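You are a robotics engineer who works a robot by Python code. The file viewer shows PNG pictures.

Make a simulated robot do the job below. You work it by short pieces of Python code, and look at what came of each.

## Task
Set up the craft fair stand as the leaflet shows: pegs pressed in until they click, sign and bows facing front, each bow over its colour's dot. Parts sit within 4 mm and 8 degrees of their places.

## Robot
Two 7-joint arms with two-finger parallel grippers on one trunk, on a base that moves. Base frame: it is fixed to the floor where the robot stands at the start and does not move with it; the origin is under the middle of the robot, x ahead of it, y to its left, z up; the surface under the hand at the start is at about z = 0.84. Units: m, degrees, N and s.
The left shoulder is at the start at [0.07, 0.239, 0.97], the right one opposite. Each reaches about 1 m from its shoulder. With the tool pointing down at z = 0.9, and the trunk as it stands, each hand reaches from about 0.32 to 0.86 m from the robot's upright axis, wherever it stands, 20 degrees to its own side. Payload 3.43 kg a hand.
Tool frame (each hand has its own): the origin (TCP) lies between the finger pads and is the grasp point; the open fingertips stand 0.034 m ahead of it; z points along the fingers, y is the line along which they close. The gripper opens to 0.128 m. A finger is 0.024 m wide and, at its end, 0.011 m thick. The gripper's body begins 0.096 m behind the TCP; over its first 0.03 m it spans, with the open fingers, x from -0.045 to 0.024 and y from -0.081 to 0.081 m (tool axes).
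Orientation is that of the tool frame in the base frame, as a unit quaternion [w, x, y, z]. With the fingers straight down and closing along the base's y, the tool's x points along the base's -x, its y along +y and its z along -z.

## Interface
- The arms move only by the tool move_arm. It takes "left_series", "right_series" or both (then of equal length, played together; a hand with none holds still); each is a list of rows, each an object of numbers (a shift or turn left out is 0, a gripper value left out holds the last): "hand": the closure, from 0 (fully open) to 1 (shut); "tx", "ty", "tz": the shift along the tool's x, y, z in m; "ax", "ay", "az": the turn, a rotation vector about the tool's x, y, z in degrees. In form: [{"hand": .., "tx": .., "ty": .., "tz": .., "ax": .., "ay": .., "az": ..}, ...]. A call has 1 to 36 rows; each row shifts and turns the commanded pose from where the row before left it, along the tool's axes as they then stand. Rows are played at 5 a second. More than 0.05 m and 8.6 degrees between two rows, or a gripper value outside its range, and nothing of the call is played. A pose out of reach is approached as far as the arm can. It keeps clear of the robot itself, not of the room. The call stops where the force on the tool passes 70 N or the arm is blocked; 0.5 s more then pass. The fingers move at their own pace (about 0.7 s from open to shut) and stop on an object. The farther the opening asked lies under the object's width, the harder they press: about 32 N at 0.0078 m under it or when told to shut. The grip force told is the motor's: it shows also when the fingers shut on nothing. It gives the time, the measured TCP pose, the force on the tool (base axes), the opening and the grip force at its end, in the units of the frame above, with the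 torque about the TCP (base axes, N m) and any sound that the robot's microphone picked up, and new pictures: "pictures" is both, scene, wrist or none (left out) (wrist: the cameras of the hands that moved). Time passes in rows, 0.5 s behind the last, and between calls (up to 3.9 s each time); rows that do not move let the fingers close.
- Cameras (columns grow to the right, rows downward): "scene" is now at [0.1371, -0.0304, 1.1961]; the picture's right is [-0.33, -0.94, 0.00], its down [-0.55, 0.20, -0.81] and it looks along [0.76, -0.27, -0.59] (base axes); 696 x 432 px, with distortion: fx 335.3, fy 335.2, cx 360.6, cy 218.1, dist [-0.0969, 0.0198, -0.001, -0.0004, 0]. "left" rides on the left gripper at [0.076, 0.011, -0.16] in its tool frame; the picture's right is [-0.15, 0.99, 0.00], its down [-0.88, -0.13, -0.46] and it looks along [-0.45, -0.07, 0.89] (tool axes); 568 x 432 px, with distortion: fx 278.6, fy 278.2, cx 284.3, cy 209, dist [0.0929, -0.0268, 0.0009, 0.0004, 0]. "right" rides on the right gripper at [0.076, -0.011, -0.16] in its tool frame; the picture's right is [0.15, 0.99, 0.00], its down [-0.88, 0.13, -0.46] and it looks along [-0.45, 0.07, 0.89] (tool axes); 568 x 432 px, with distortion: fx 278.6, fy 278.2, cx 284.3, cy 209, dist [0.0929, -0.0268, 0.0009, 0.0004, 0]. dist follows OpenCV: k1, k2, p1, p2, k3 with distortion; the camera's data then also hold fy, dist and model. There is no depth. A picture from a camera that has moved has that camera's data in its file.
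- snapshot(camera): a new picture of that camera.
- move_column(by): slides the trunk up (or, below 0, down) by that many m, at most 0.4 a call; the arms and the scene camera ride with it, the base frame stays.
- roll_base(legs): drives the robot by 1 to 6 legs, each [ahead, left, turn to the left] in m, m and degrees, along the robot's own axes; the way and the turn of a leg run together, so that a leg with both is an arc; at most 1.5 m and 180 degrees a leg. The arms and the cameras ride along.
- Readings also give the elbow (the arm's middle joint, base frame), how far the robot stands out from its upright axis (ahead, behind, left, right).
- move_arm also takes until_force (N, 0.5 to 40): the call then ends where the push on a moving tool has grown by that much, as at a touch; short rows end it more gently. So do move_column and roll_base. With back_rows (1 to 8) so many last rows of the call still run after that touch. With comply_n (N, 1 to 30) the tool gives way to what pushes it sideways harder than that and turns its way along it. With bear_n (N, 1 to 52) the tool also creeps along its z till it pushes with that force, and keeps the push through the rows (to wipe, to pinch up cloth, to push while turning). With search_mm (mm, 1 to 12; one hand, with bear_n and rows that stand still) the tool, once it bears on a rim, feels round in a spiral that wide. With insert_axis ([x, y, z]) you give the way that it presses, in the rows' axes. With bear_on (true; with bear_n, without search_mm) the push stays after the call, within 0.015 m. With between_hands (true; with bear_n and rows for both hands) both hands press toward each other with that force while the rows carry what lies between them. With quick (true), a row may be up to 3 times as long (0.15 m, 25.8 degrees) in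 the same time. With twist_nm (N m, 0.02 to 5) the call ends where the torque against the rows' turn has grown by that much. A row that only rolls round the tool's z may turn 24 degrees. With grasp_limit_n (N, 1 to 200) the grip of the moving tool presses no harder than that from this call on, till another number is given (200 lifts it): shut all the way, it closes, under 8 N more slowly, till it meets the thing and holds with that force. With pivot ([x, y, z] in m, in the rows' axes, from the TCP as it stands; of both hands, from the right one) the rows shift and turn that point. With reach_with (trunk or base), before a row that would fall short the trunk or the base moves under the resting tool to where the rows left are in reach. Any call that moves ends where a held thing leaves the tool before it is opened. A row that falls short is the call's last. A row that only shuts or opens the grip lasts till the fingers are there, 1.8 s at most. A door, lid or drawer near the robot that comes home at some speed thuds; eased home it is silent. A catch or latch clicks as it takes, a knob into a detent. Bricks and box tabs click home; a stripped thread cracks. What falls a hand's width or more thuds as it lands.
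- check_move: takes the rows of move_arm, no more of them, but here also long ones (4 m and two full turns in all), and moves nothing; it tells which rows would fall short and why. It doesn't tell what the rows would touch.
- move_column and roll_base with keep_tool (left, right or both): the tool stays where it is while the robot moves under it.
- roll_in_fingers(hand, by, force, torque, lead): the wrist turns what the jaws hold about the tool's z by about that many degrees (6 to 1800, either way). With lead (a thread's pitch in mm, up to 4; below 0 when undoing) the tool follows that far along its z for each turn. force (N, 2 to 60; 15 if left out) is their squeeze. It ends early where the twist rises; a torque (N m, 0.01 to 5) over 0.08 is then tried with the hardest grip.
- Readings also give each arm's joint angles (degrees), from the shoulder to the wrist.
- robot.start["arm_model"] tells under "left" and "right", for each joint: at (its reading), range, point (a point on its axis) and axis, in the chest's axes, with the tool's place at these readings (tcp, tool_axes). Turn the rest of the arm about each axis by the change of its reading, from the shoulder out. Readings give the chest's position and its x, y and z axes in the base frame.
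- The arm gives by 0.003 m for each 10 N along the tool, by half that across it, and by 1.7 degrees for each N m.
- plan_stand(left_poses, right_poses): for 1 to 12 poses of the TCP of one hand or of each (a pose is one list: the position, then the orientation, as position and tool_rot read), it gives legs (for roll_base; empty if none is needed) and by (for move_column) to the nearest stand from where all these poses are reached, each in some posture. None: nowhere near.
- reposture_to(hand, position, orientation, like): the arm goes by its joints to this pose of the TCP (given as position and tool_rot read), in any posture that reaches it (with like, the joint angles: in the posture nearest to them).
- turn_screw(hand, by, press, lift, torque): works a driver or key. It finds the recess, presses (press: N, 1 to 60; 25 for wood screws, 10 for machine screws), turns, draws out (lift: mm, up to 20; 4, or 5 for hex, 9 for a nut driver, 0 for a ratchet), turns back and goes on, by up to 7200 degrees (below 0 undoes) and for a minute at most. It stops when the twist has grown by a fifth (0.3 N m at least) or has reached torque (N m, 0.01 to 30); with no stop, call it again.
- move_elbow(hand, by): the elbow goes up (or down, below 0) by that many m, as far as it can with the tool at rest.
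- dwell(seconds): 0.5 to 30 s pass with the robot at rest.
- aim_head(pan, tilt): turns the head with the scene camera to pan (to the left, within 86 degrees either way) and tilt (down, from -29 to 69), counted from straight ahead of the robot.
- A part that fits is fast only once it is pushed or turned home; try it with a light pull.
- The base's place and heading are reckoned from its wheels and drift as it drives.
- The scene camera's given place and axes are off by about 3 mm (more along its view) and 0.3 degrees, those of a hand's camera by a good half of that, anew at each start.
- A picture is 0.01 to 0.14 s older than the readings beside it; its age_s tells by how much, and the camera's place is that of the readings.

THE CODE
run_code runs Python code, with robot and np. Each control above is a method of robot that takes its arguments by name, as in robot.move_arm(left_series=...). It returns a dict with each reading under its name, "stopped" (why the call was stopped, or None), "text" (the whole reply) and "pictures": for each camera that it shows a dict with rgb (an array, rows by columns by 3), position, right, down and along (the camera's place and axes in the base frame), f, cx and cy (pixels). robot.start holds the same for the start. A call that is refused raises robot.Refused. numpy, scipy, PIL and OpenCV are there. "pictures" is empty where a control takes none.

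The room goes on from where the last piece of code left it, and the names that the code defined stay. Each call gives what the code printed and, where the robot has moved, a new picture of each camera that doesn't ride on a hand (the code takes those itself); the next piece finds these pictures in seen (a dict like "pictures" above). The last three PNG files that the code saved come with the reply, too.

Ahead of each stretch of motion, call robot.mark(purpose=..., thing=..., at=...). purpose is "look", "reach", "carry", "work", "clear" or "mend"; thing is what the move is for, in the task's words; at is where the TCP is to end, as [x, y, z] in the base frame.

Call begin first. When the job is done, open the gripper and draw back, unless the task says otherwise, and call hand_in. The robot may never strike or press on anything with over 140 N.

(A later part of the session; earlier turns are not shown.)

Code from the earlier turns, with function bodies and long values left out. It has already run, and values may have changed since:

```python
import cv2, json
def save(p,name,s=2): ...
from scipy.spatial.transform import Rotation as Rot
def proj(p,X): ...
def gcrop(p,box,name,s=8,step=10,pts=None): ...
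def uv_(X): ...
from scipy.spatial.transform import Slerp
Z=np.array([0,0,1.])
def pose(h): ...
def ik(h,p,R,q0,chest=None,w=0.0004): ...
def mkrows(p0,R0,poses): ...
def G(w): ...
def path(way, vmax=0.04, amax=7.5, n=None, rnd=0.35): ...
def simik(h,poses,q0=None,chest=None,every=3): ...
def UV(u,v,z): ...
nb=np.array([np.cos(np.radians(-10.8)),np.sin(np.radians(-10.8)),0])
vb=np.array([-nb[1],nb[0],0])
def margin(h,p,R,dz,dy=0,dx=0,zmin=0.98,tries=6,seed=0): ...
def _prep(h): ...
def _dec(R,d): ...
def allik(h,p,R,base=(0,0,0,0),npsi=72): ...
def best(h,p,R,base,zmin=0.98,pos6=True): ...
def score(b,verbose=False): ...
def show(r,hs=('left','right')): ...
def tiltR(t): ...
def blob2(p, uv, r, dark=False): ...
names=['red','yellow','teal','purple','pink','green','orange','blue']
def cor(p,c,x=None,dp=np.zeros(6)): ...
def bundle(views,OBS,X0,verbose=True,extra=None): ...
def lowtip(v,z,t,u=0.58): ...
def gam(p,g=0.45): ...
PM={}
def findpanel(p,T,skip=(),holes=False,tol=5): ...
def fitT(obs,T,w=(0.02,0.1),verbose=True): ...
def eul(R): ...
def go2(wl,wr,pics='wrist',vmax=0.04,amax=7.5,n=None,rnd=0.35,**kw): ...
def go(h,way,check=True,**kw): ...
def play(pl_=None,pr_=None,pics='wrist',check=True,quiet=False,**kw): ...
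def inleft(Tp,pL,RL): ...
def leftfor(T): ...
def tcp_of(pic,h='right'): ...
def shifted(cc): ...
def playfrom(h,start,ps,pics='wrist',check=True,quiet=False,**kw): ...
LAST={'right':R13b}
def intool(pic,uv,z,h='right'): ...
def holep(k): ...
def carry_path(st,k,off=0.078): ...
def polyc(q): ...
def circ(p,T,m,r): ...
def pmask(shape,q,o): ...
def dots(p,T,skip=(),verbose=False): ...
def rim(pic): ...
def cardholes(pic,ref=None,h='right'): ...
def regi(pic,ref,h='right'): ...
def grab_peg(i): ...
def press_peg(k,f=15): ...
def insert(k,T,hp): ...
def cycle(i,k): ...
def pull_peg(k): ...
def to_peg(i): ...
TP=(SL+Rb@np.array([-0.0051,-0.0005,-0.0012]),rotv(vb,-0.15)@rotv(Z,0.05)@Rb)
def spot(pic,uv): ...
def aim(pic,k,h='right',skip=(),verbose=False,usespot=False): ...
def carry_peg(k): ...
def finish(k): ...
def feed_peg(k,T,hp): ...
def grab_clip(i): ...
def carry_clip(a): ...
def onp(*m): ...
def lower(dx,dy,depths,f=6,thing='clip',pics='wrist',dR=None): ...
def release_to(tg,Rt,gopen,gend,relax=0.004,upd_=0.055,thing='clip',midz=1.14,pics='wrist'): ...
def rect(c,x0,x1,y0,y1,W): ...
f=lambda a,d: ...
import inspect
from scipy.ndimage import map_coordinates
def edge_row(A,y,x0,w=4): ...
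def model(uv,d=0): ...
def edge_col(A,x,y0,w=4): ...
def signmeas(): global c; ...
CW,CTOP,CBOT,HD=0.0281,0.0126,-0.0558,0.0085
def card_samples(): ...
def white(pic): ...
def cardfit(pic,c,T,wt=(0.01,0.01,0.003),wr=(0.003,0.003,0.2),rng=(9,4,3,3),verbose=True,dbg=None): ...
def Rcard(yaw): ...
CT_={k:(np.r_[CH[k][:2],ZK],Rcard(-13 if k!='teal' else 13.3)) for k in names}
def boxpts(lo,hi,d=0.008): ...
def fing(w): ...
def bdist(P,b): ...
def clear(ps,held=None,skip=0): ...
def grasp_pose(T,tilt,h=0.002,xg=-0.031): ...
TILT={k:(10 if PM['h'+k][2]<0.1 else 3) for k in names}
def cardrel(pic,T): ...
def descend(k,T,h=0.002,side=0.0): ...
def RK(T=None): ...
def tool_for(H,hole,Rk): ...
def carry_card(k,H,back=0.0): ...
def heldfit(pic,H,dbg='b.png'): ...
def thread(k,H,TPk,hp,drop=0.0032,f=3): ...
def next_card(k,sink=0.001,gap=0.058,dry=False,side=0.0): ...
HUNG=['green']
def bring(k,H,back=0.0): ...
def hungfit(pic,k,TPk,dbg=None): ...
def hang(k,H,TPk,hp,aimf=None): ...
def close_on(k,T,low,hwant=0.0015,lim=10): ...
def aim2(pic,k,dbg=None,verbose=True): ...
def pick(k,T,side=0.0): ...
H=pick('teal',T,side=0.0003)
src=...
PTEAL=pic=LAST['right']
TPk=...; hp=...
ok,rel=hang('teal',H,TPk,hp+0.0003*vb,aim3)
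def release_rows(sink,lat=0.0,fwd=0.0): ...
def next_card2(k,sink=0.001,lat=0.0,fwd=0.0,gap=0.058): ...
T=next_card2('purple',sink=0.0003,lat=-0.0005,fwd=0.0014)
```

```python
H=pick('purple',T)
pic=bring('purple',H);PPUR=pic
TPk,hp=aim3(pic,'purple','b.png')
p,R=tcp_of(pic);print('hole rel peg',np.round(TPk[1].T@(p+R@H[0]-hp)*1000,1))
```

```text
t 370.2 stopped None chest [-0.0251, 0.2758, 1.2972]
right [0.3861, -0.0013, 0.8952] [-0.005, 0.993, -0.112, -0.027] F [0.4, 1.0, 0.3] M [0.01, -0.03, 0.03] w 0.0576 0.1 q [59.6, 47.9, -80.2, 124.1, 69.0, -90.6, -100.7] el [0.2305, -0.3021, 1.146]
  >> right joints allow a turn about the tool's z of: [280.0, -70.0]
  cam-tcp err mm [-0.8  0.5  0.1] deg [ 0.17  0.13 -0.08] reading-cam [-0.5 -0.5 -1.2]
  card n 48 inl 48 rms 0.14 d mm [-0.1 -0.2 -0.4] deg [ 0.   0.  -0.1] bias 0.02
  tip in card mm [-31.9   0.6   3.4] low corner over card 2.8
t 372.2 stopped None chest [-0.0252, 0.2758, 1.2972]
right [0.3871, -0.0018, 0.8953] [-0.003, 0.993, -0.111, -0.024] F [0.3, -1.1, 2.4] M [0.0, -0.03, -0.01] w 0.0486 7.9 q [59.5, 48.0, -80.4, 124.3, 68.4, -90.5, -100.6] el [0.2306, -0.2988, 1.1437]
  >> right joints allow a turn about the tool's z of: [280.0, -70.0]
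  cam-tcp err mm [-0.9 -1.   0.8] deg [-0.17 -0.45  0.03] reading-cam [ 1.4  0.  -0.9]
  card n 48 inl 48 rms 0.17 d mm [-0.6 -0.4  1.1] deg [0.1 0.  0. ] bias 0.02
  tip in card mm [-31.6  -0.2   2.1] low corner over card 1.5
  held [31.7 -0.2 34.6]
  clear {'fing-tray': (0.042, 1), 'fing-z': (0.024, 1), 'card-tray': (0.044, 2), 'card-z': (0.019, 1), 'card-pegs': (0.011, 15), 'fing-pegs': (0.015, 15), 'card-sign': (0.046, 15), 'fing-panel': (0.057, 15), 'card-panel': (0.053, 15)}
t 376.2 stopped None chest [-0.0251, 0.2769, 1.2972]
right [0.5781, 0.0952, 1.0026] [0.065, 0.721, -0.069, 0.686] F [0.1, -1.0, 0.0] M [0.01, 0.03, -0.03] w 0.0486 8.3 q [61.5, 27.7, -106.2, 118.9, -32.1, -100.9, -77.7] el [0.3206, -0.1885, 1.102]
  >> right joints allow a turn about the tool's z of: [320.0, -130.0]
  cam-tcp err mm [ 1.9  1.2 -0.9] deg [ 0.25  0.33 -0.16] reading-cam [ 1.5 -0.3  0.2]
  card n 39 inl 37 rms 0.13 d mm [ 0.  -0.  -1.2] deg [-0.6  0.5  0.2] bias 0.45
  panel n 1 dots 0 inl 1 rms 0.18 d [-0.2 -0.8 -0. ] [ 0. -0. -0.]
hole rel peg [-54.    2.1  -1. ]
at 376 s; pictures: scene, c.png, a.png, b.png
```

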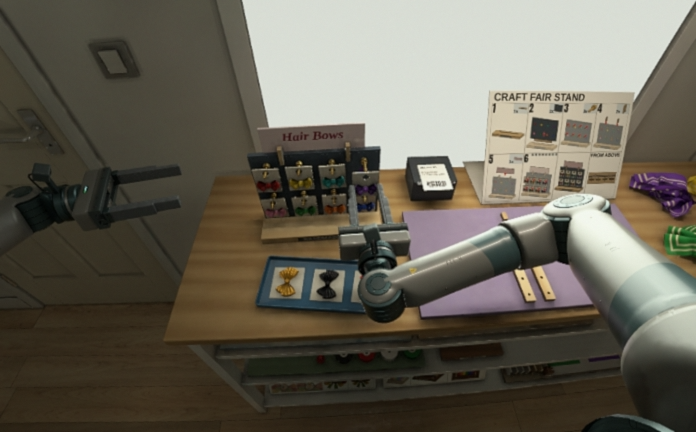

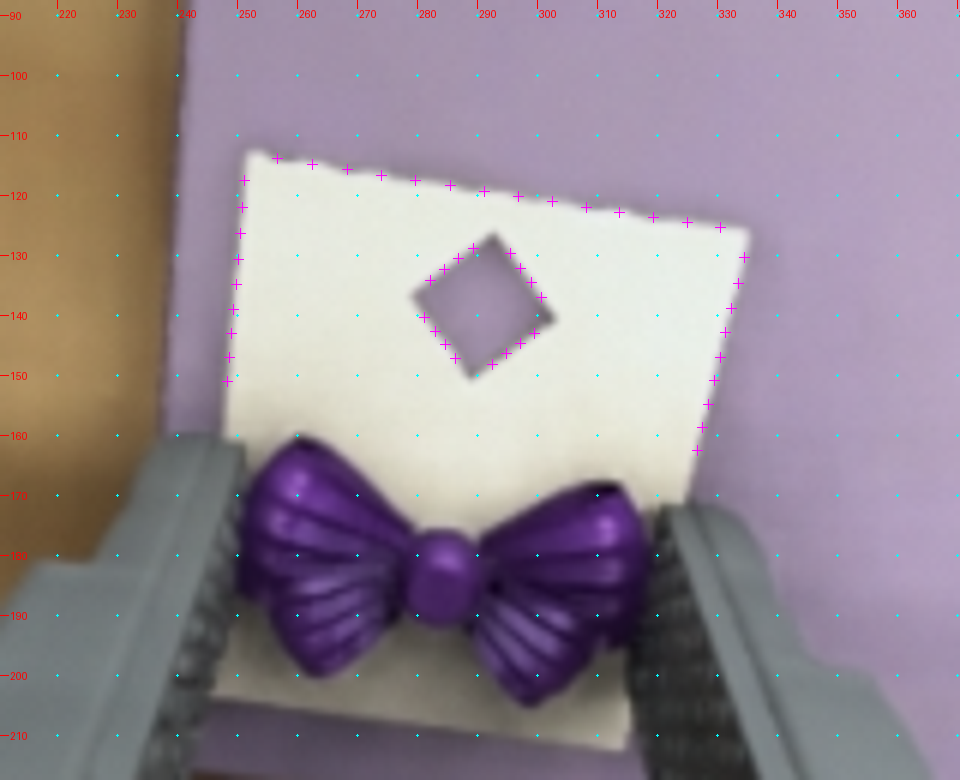

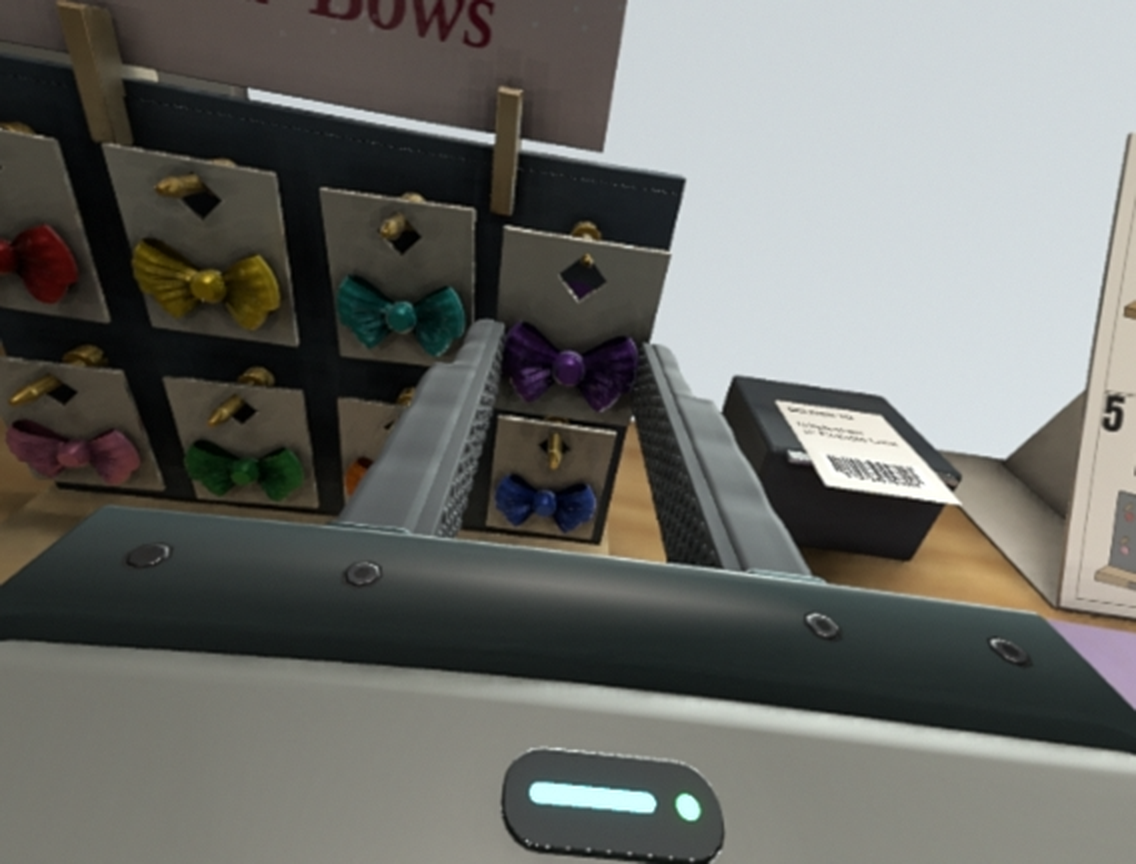

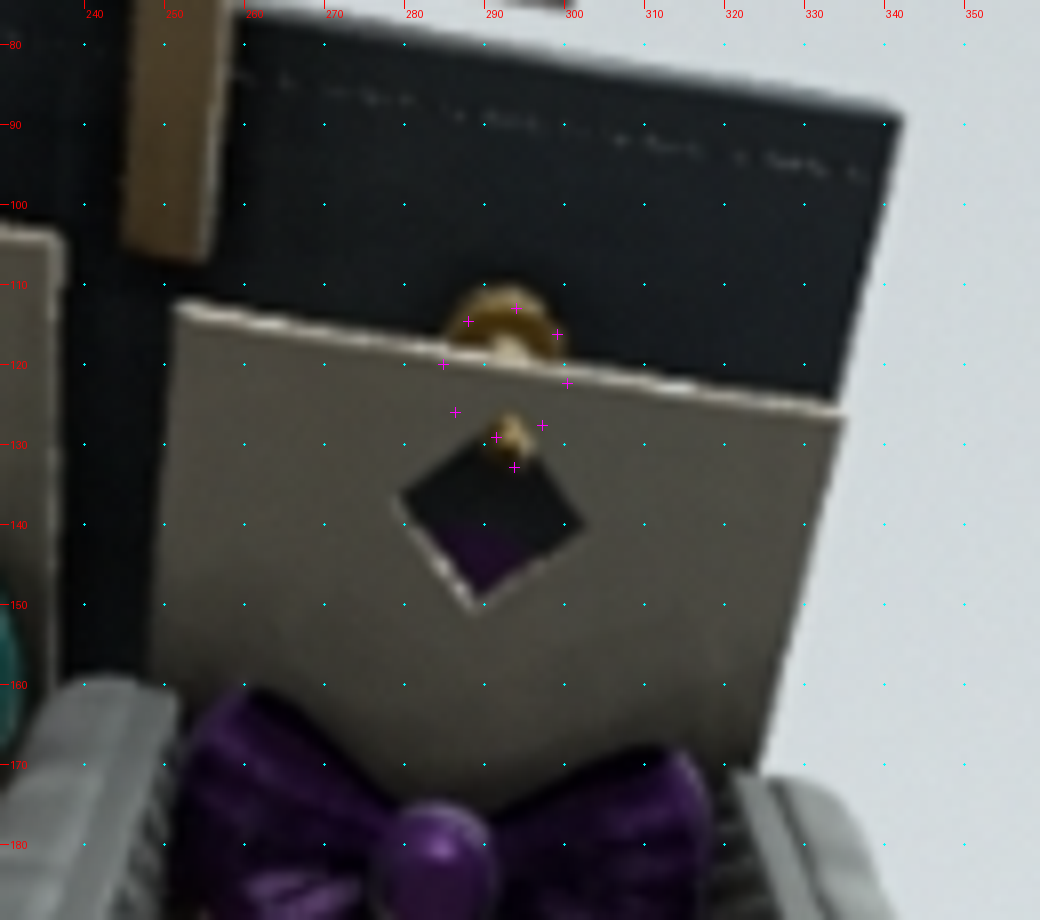

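```python
HS=list(HUNG);HUNG=[k for k in HS if k!='teal']
TPt,_=aim3(PTEAL,'teal',extra=[(0.007,(294,117.3)),(0.042,(293.5,128.3))]);HUNG=HS
# planar patches (sign text, yellow card, pink card) matched between the two pictures
def rect(pic,T,d,a0,a1,h0,h1,st=0.0005):
    aa,hh=np.meshgrid(np.arange(a0,a1,-st),np.arange(h1,h0,-st))
    P=np.stack([np.full(aa.shape,d),aa,hh],-1).reshape(-1,3);q=proj(cor(pic,'right'),T[0]+P@T[1].T)
    return np.stack([map_coordinates(pic['rgb'][...,ch].astype(float),q.T[::-1],order=1).reshape(aa.shape) for ch in range(3)],-1).astype(np.float32)
def match(picA,TA,picB,TB,d,a,h,ra,rh,m=0.006,st=0.0005):
    t=rect(picA,TA,d,a+ra,a-ra,h-rh,h+rh);s=rect(picB,TB,d,a+ra+m,a-ra-m,h-rh-m,h+rh+m)
    r=cv2.matchTemplate(s,t,cv2.TM_CCOEFF_NORMED);j,i=np.unravel_index(r.argmax(),r.shape)
    sub=lambda u,v,w:0.5*(u-w)/(u-2*v+w)
    i2=i+(sub(*r[j,i-1:i+2]) if 0<i<r.shape[1]-1 else 0);j2=j+(sub(*r[j-1:j+2,i]) if 0<j<r.shape[0]-1 else 0)
    X=np.array([d,a+m-i2*st,h+m-j2*st]);return np.array([d,a,h]),proj(cor(picB,'right'),TB[0]+TB[1]@X)[0],r.max()
cP=cor(PPUR,'right');obs=[]
for d,a,h,ra,rh in [(0.003,-0.045,0.232,0.02,0.008),(-0.010,-0.072,0.2,0.012,0.03),(-0.010,0.072,0.2,0.012,0.026),(-0.021,0.060,0.176,0.008,0.008),(-0.021,0.012,0.176,0.008,0.008),(-0.021,0.085,0.03,0.008,0.008),(0.003,-0.14,0.195,0.01,0.01),(0.003,-0.107,0.208,0.008,0.008)]:
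    X,uv,sc=match(PTEAL,TPt,PPUR,TP,d,a,h,ra,rh);print(X,np.round(uv-proj(cP,onp(*X))[0],2),round(sc,2))
    if sc>0.7: obs.append((cP,X,uv))
obs+=[(cP,PM['hpurple']+[-0.007,0,0],np.array([292.5,119.2]))]*2
TPk=fitT(obs,TP,w=(0.003,0.002));hp=TPk[0]+TPk[1]@PM['hpurple']
print(np.round(TP[1].T@(TPk[0]-TP[0])*1000,1),'tip pred',proj(cP,hp-0.042*TPk[1][:,0]),'collar',proj(cP,hp-0.007*TPk[1][:,0]))
p,R=tcp_of(PPUR);print('hole rel peg',np.round(TPk[1].T@(p+R@H[0]-hp)*1000,1))
```

```text
panel n 46 dots 21 inl 41 rms 0.32 d [0.3 0.3 1.9] [-0.    0.   -0.04]
[ 0.003 -0.045  0.232] [ 1.66 -0.5 ] 0.87
[-0.01  -0.072  0.2  ] [ 3.19 -0.82] 0.79
[-0.01   0.072  0.2  ] [ 4.59 10.49] 0.56
[-0.021  0.06   0.176] [ 1.34 -1.12] 0.92
[-0.021  0.012  0.176] [ 1.23 -0.74] 0.96
[-0.021  0.085  0.03 ] [-0.25 -0.8 ] 0.97
[ 0.003 -0.14   0.195] [ 0.14 -1.14] 1.0
[ 0.003 -0.107  0.208] [ 1.59 -0.84] 0.99
fit n 9 rms px 0.68 max 2.1 sd [0.52 0.27 0.15 0.08 0.13 0.19]
[ 0.5 -0.5  0.7] tip pred [[293.8482 131.4893]] collar [[292.6922 120.0919]]
hole rel peg [-55.2   2.1  -1.7]
at 376 s; pictures: none, as the robot has not moved
```

```python
r=thread('purple',H,TPk,hp+0.0008*Z+0.0004*vb+0.0006*nb)
pic=LAST['right'];T,H2=heldfit(pic,H,dbg='a.png');print(np.round((H2[0]-H[0])*1000,1))
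cP=cor(pic,'right');obs=[]
for d,a,h,ra,rh in [(-0.010,-0.072,0.2,0.012,0.03),(-0.021,0.012,0.176,0.008,0.008),(-0.021,0.085,0.03,0.008,0.008),(0.003,-0.14,0.195,0.01,0.01),(0.003,-0.107,0.208,0.008,0.008),(-0.021,-0.012,0.176,0.008,0.008),(-0.03,-0.036,0.138,0.012,0.012),(-0.03,0.036,0.138,0.012,0.012)]:
    X,uv,sc=match(PPUR,TPk,pic,TP,d,a,h,ra,rh);print(X,np.round(uv-proj(cP,onp(*X))[0],2),round(sc,2))
    if sc>0.7: obs.append((cP,X,uv))
TP2=fitT(obs,TP,w=(0.003,0.002));hp2=TP2[0]+TP2[1]@PM['hpurple']
p,R=tcp_of(pic);print('hole rel peg',np.round(TP2[1].T@(p+R@H[0]-hp2)*1000,1))
Lq=robot.snapshot(camera='left')['pictures']['left']
gcrop(Lq,(255,80,335,170),'c.png',s=11)
```

```text
hole rel peg [-55.8   1.7  -2.5]
t 378.3 stopped None chest [-0.0249, 0.2769, 1.2972]
right [0.6105, 0.0861, 1.0007] [0.063, 0.718, -0.065, 0.69] F [0.0, 0.6, 0.2] M [-0.02, -0.02, -0.01] w 0.0486 8.4 q [62.8, 28.4, -105.1, 114.4, -30.9, -95.3, -76.1] el [0.3225, -0.1925, 1.1091]
  >> right joints allow a turn about the tool's z of: [320.0, -130.0]
  cam-tcp err mm [-1.5  0.2 -1.3] deg [-0.08 -0.27  0.32] reading-cam [ 1.2 -1.2 -0.2]
  card n 46 inl 46 rms 0.19 d mm [ 0.3  0.1 -0.4] deg [-1.3  0.5  0.2] bias 0.25
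[ 0.3 -0.1  0.4]
[-0.01  -0.072  0.2  ] [-1.17 -0.8 ] 0.9
[-0.021  0.012  0.176] [-1.19 -0.98] 0.95
[-0.021  0.085  0.03 ] [9.6  6.07] 0.35
[ 0.003 -0.14   0.195] [-1.44 -0.89] 1.0
[ 0.003 -0.107  0.208] [-1.32 -0.93] 1.0
[-0.021 -0.012  0.176] [-1.08 -0.91] 0.98
[-0.03  -0.036  0.138] [-0.35 -1.23] 0.95
[-0.03   0.036  0.138] [-0.41 -1.04] 0.96
fit n 7 rms px 0.2 max 0.53 sd [0.48 0.24 0.13 0.07 0.11 0.11]
hole rel peg [-21.9  -1.1  -2.5]
at 378 s; pictures: scene, a.png, c.png
```

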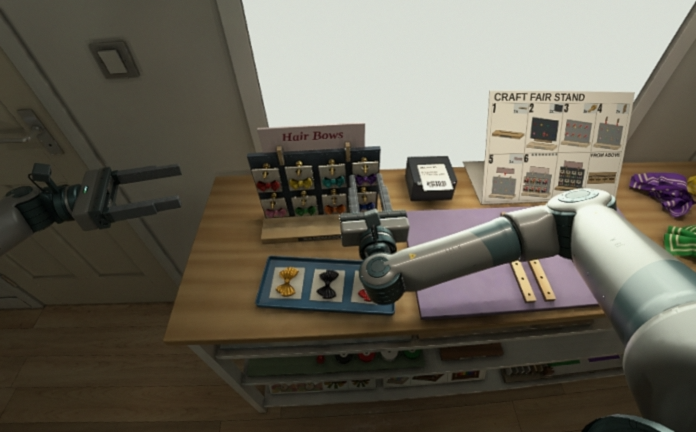

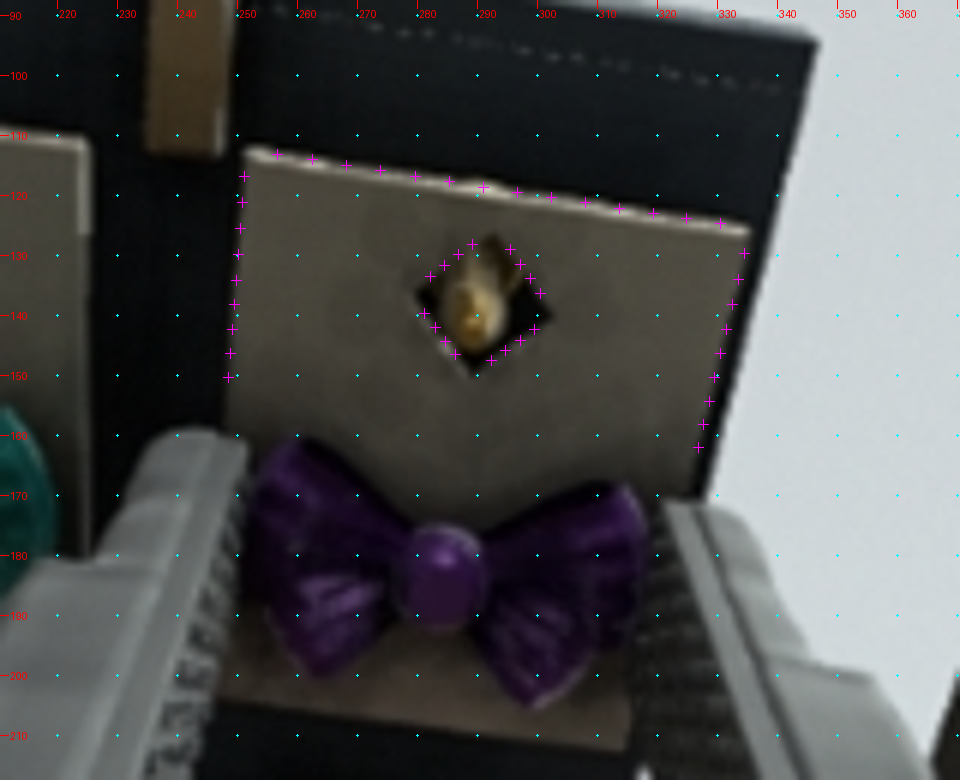

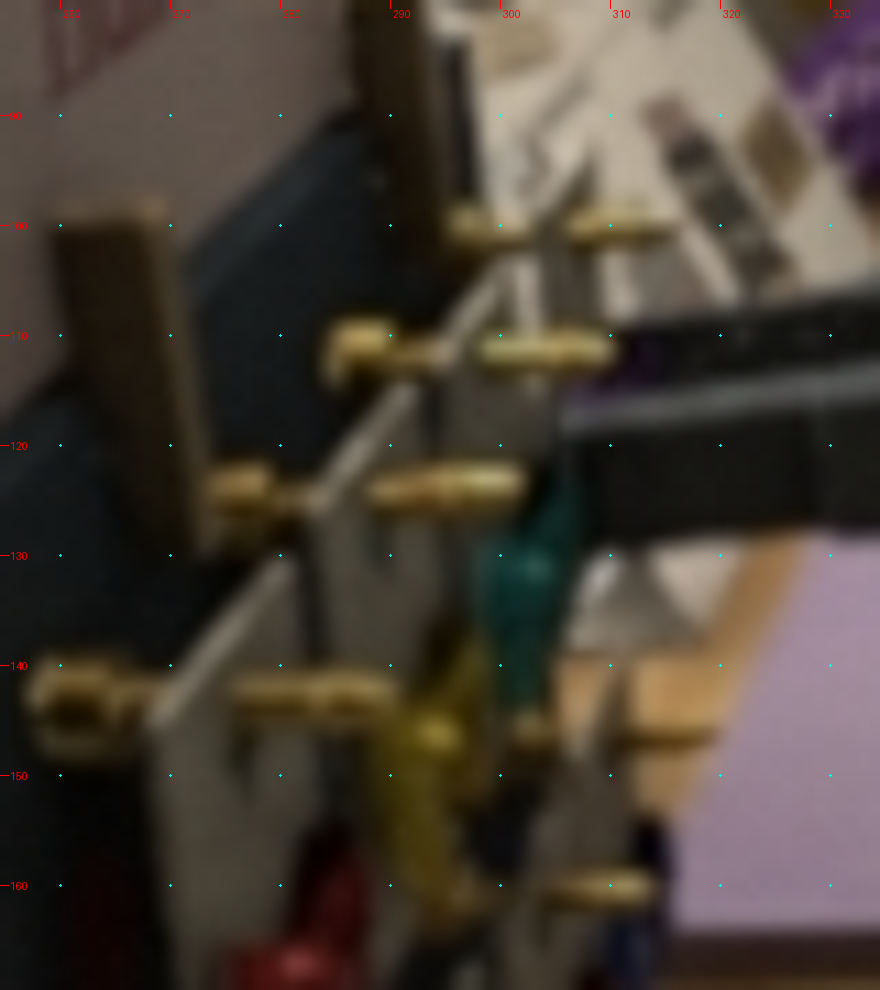

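```python
p,R,p1,ps=release_rows(0.0,lat=0.0009,fwd=0.001)
back=p1-0.05*nb+0.004*Z;end=p1-0.135*nb+0.055*Z-0.01*vb
ps=ps+path([(p1,R,G(0.058)),(back,R,G(0.058)),(end,R,G(0.11))],rnd=0.45,vmax=0.03)
clear(ps,skip=5)
robot.mark(purpose='clear',thing='purple bow',at=end.tolist())
r=playfrom('right',(p,R),ps);HUNG.append('purple')
PF=LAST['right'];save(PF,'a.png')
LF=robot.snapshot(camera='left')['pictures']['left'];gcrop(LF,(225,40,345,265),'b.png',s=5)
SF=robot.snapshot(camera='scene')['pictures']['scene'];gcrop(SF,(240,115,400,250),'c.png',s=7)
```

```text
clear {'fing-pegs': (0.038, 5)}
t 380.9 stopped None chest [-0.0255, 0.2769, 1.2974]
right [0.4767, 0.1028, 1.0575] [0.061, 0.72, -0.064, 0.688] F [1.0, 1.1, 0.0] M [0.0, 0.0, 0.01] w 0.1106 0.1 q [47.3, 29.7, -94.2, 137.8, -44.7, -107.9, -99.7] el [0.2624, -0.1905, 1.0324]
  >> right joints allow a turn about the tool's z of: [310.0, -80.0]
  cam-tcp err mm [-1.1 -1.2  1. ] deg [ 0.16  0.19 -0.01] reading-cam [1.8 0.5 0.6]
at 381 s; pictures: scene, a.png, b.png, c.png
```

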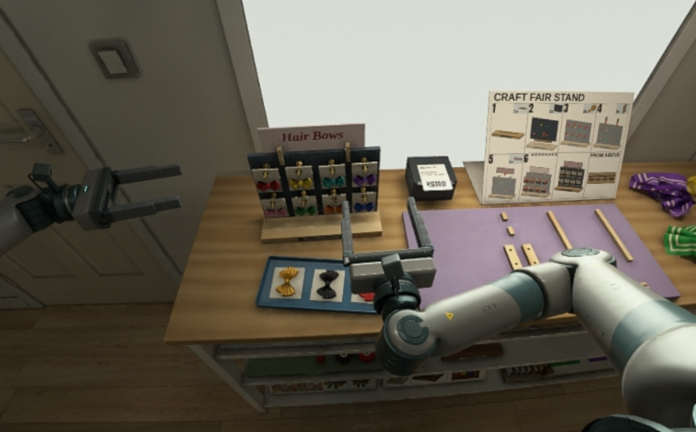

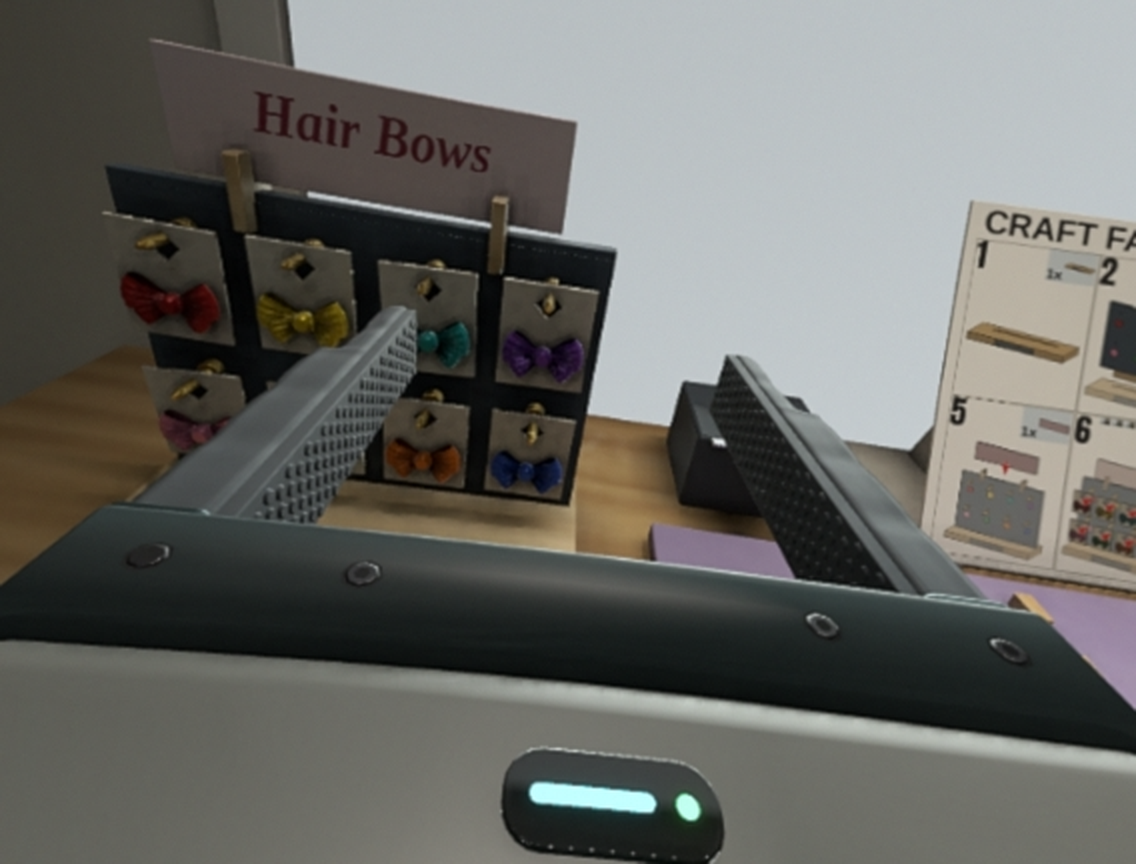

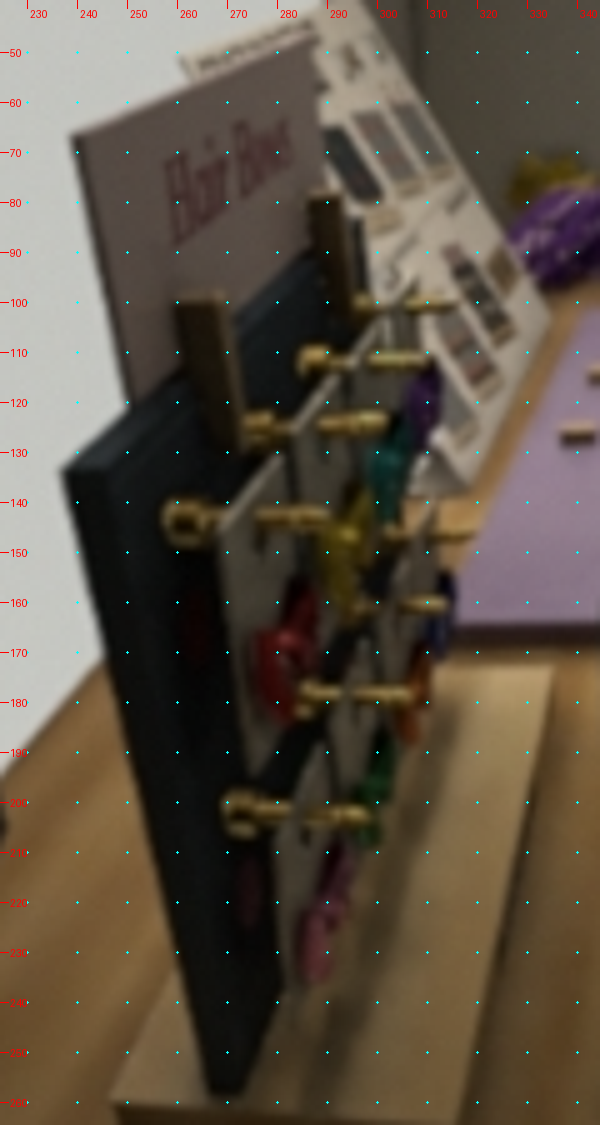

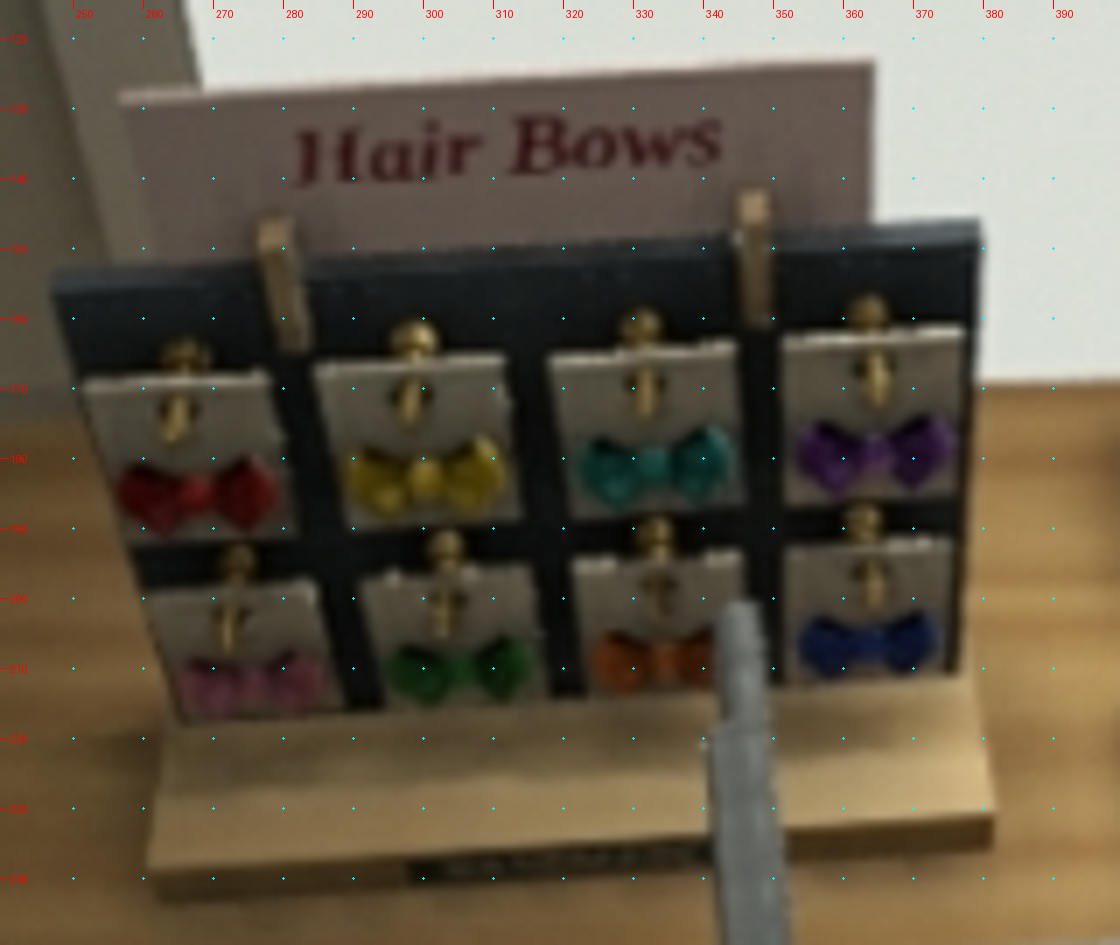

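```python
Ls=[robot.snapshot(camera='left')['pictures']['left'] for i in range(4)]
LA=dict(Ls[0]);LA['rgb']=np.clip(255*(np.mean([x['rgb'] for x in Ls],0)/255)**0.6,0,255).astype(np.uint8)
cL_=cor(Ls[0],'left')
ref=[onp(*PM['dred']),onp(*PM['dpink']),onp(0,0.1437,0.2),onp(0,0.1437,0.1),onp(0,0.1437,0.012),onp(0,-0.1437,0.2)]
print(np.round(proj(cL_,ref),1))
pts=ref+[onp(-0.0195,PM['h'+k][1]+s*CW,PM['h'+k][2]-0.0042+h) for k in names for s,h in((1,CTOP),(-1,CTOP),(1,CBOT))]
gcrop(LA,(235,85,320,185),'a.png',s=11,pts=proj(cL_,pts))
gcrop(LA,(245,135,325,265),'b.png',s=9,pts=proj(cL_,pts))
cF=cor(PF,'right');PA=dict(PF);PA['rgb']=np.clip(255*(PF['rgb']/255)**0.7,0,255).astype(np.uint8)
pts=[onp(0,s*0.1437,0.2) for s in(1,-1)]+[onp(0.003,s*0.109,h) for s in(1,-1) for h in(0.205,0.263)]+[onp(-0.0208,PM['h'+k][1]+s*CW,PM['h'+k][2]-0.0042+h) for k in names for s in(1,-1) for h in(CTOP,CBOT)]
gcrop(PA,(45,10,320,260),'c.png',s=4,pts=proj(cF,pts))
```

```text
[[265.9 166.4]
 [276.  219.4]
 [248.1 133.8]
 [263.6 206. ]
 [273.8 254.3]
 [298.3  83.4]]
at 381 s; pictures: a.png, b.png, c.png
```

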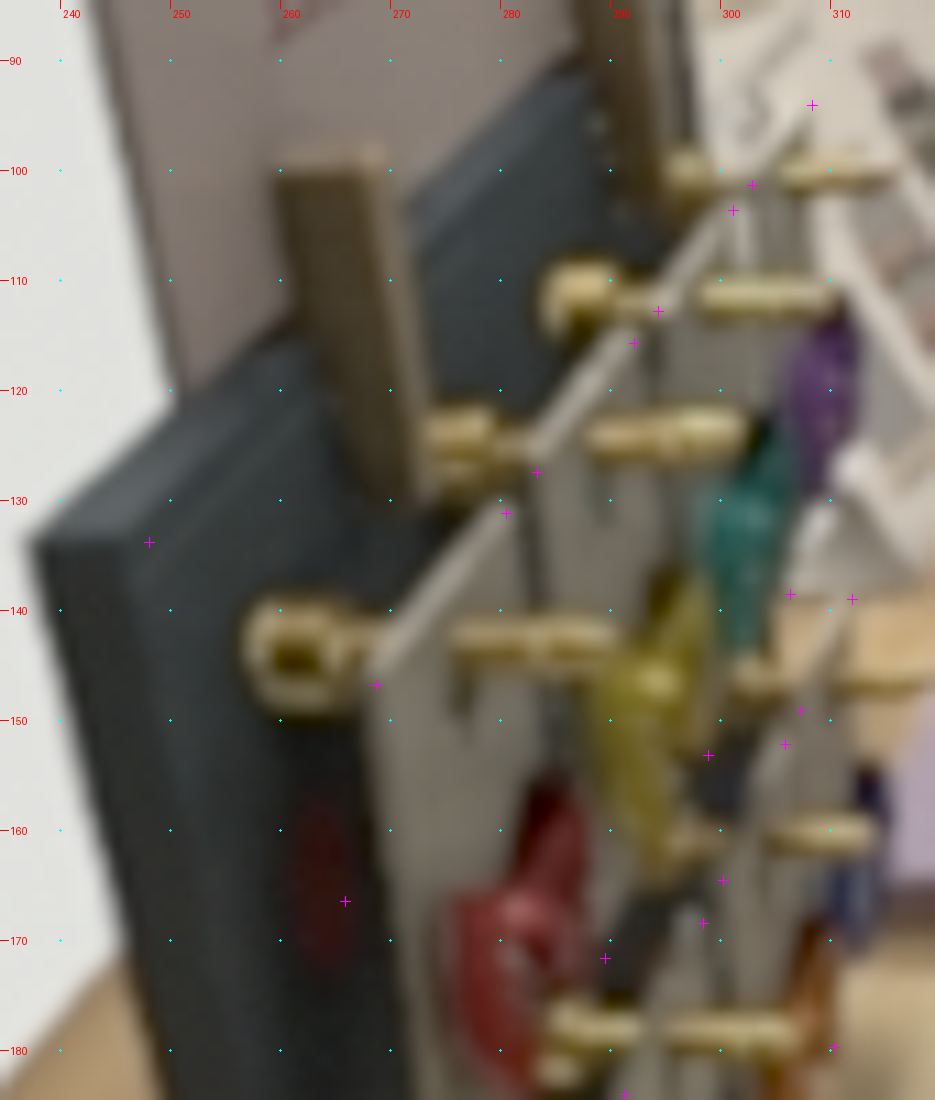

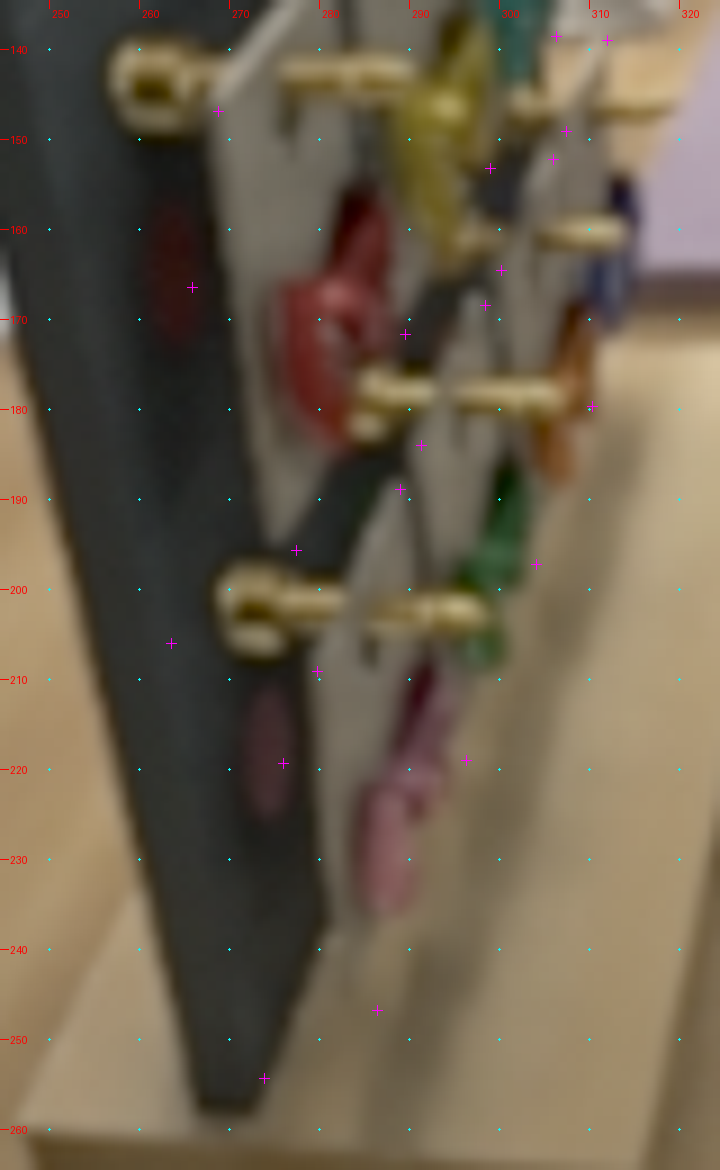

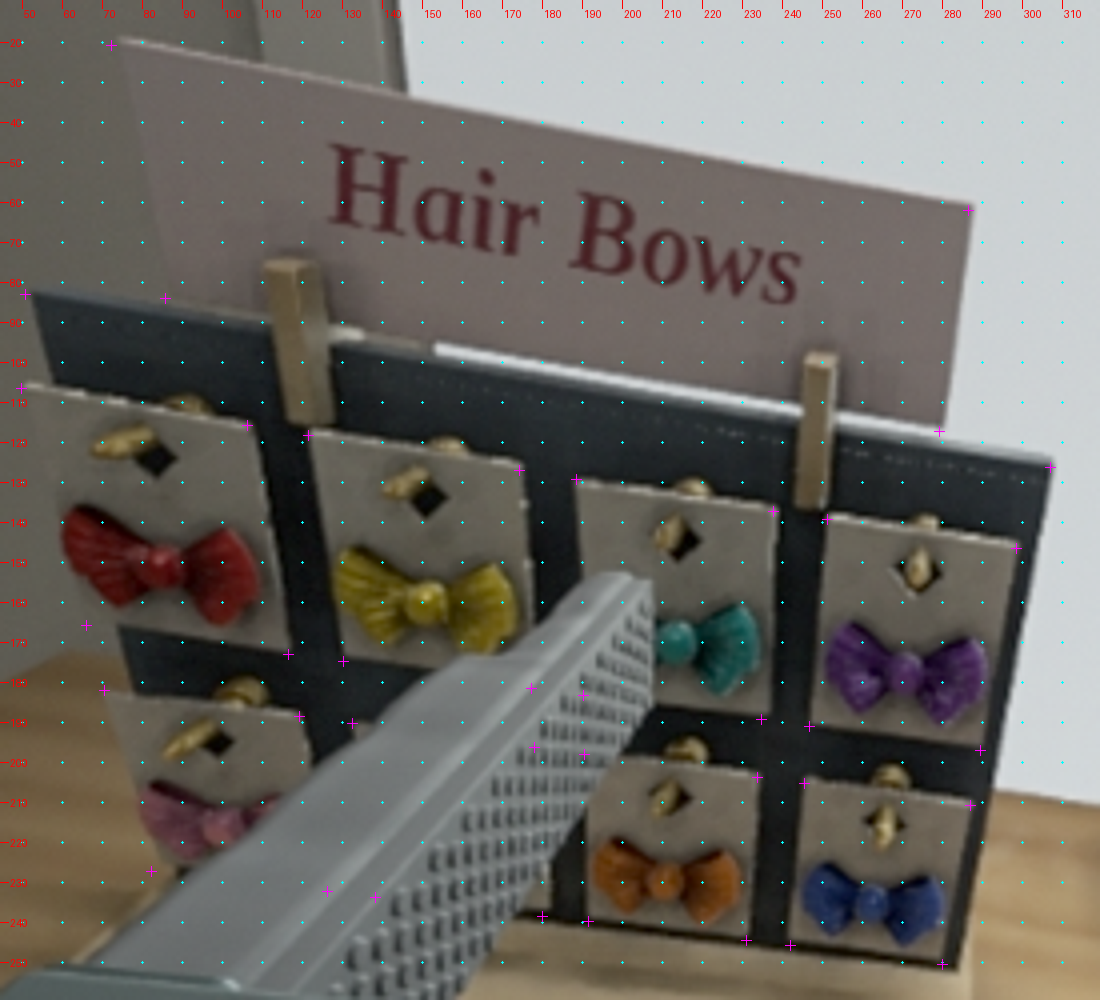

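Request:
hand_in()

```text
Handed in.
```

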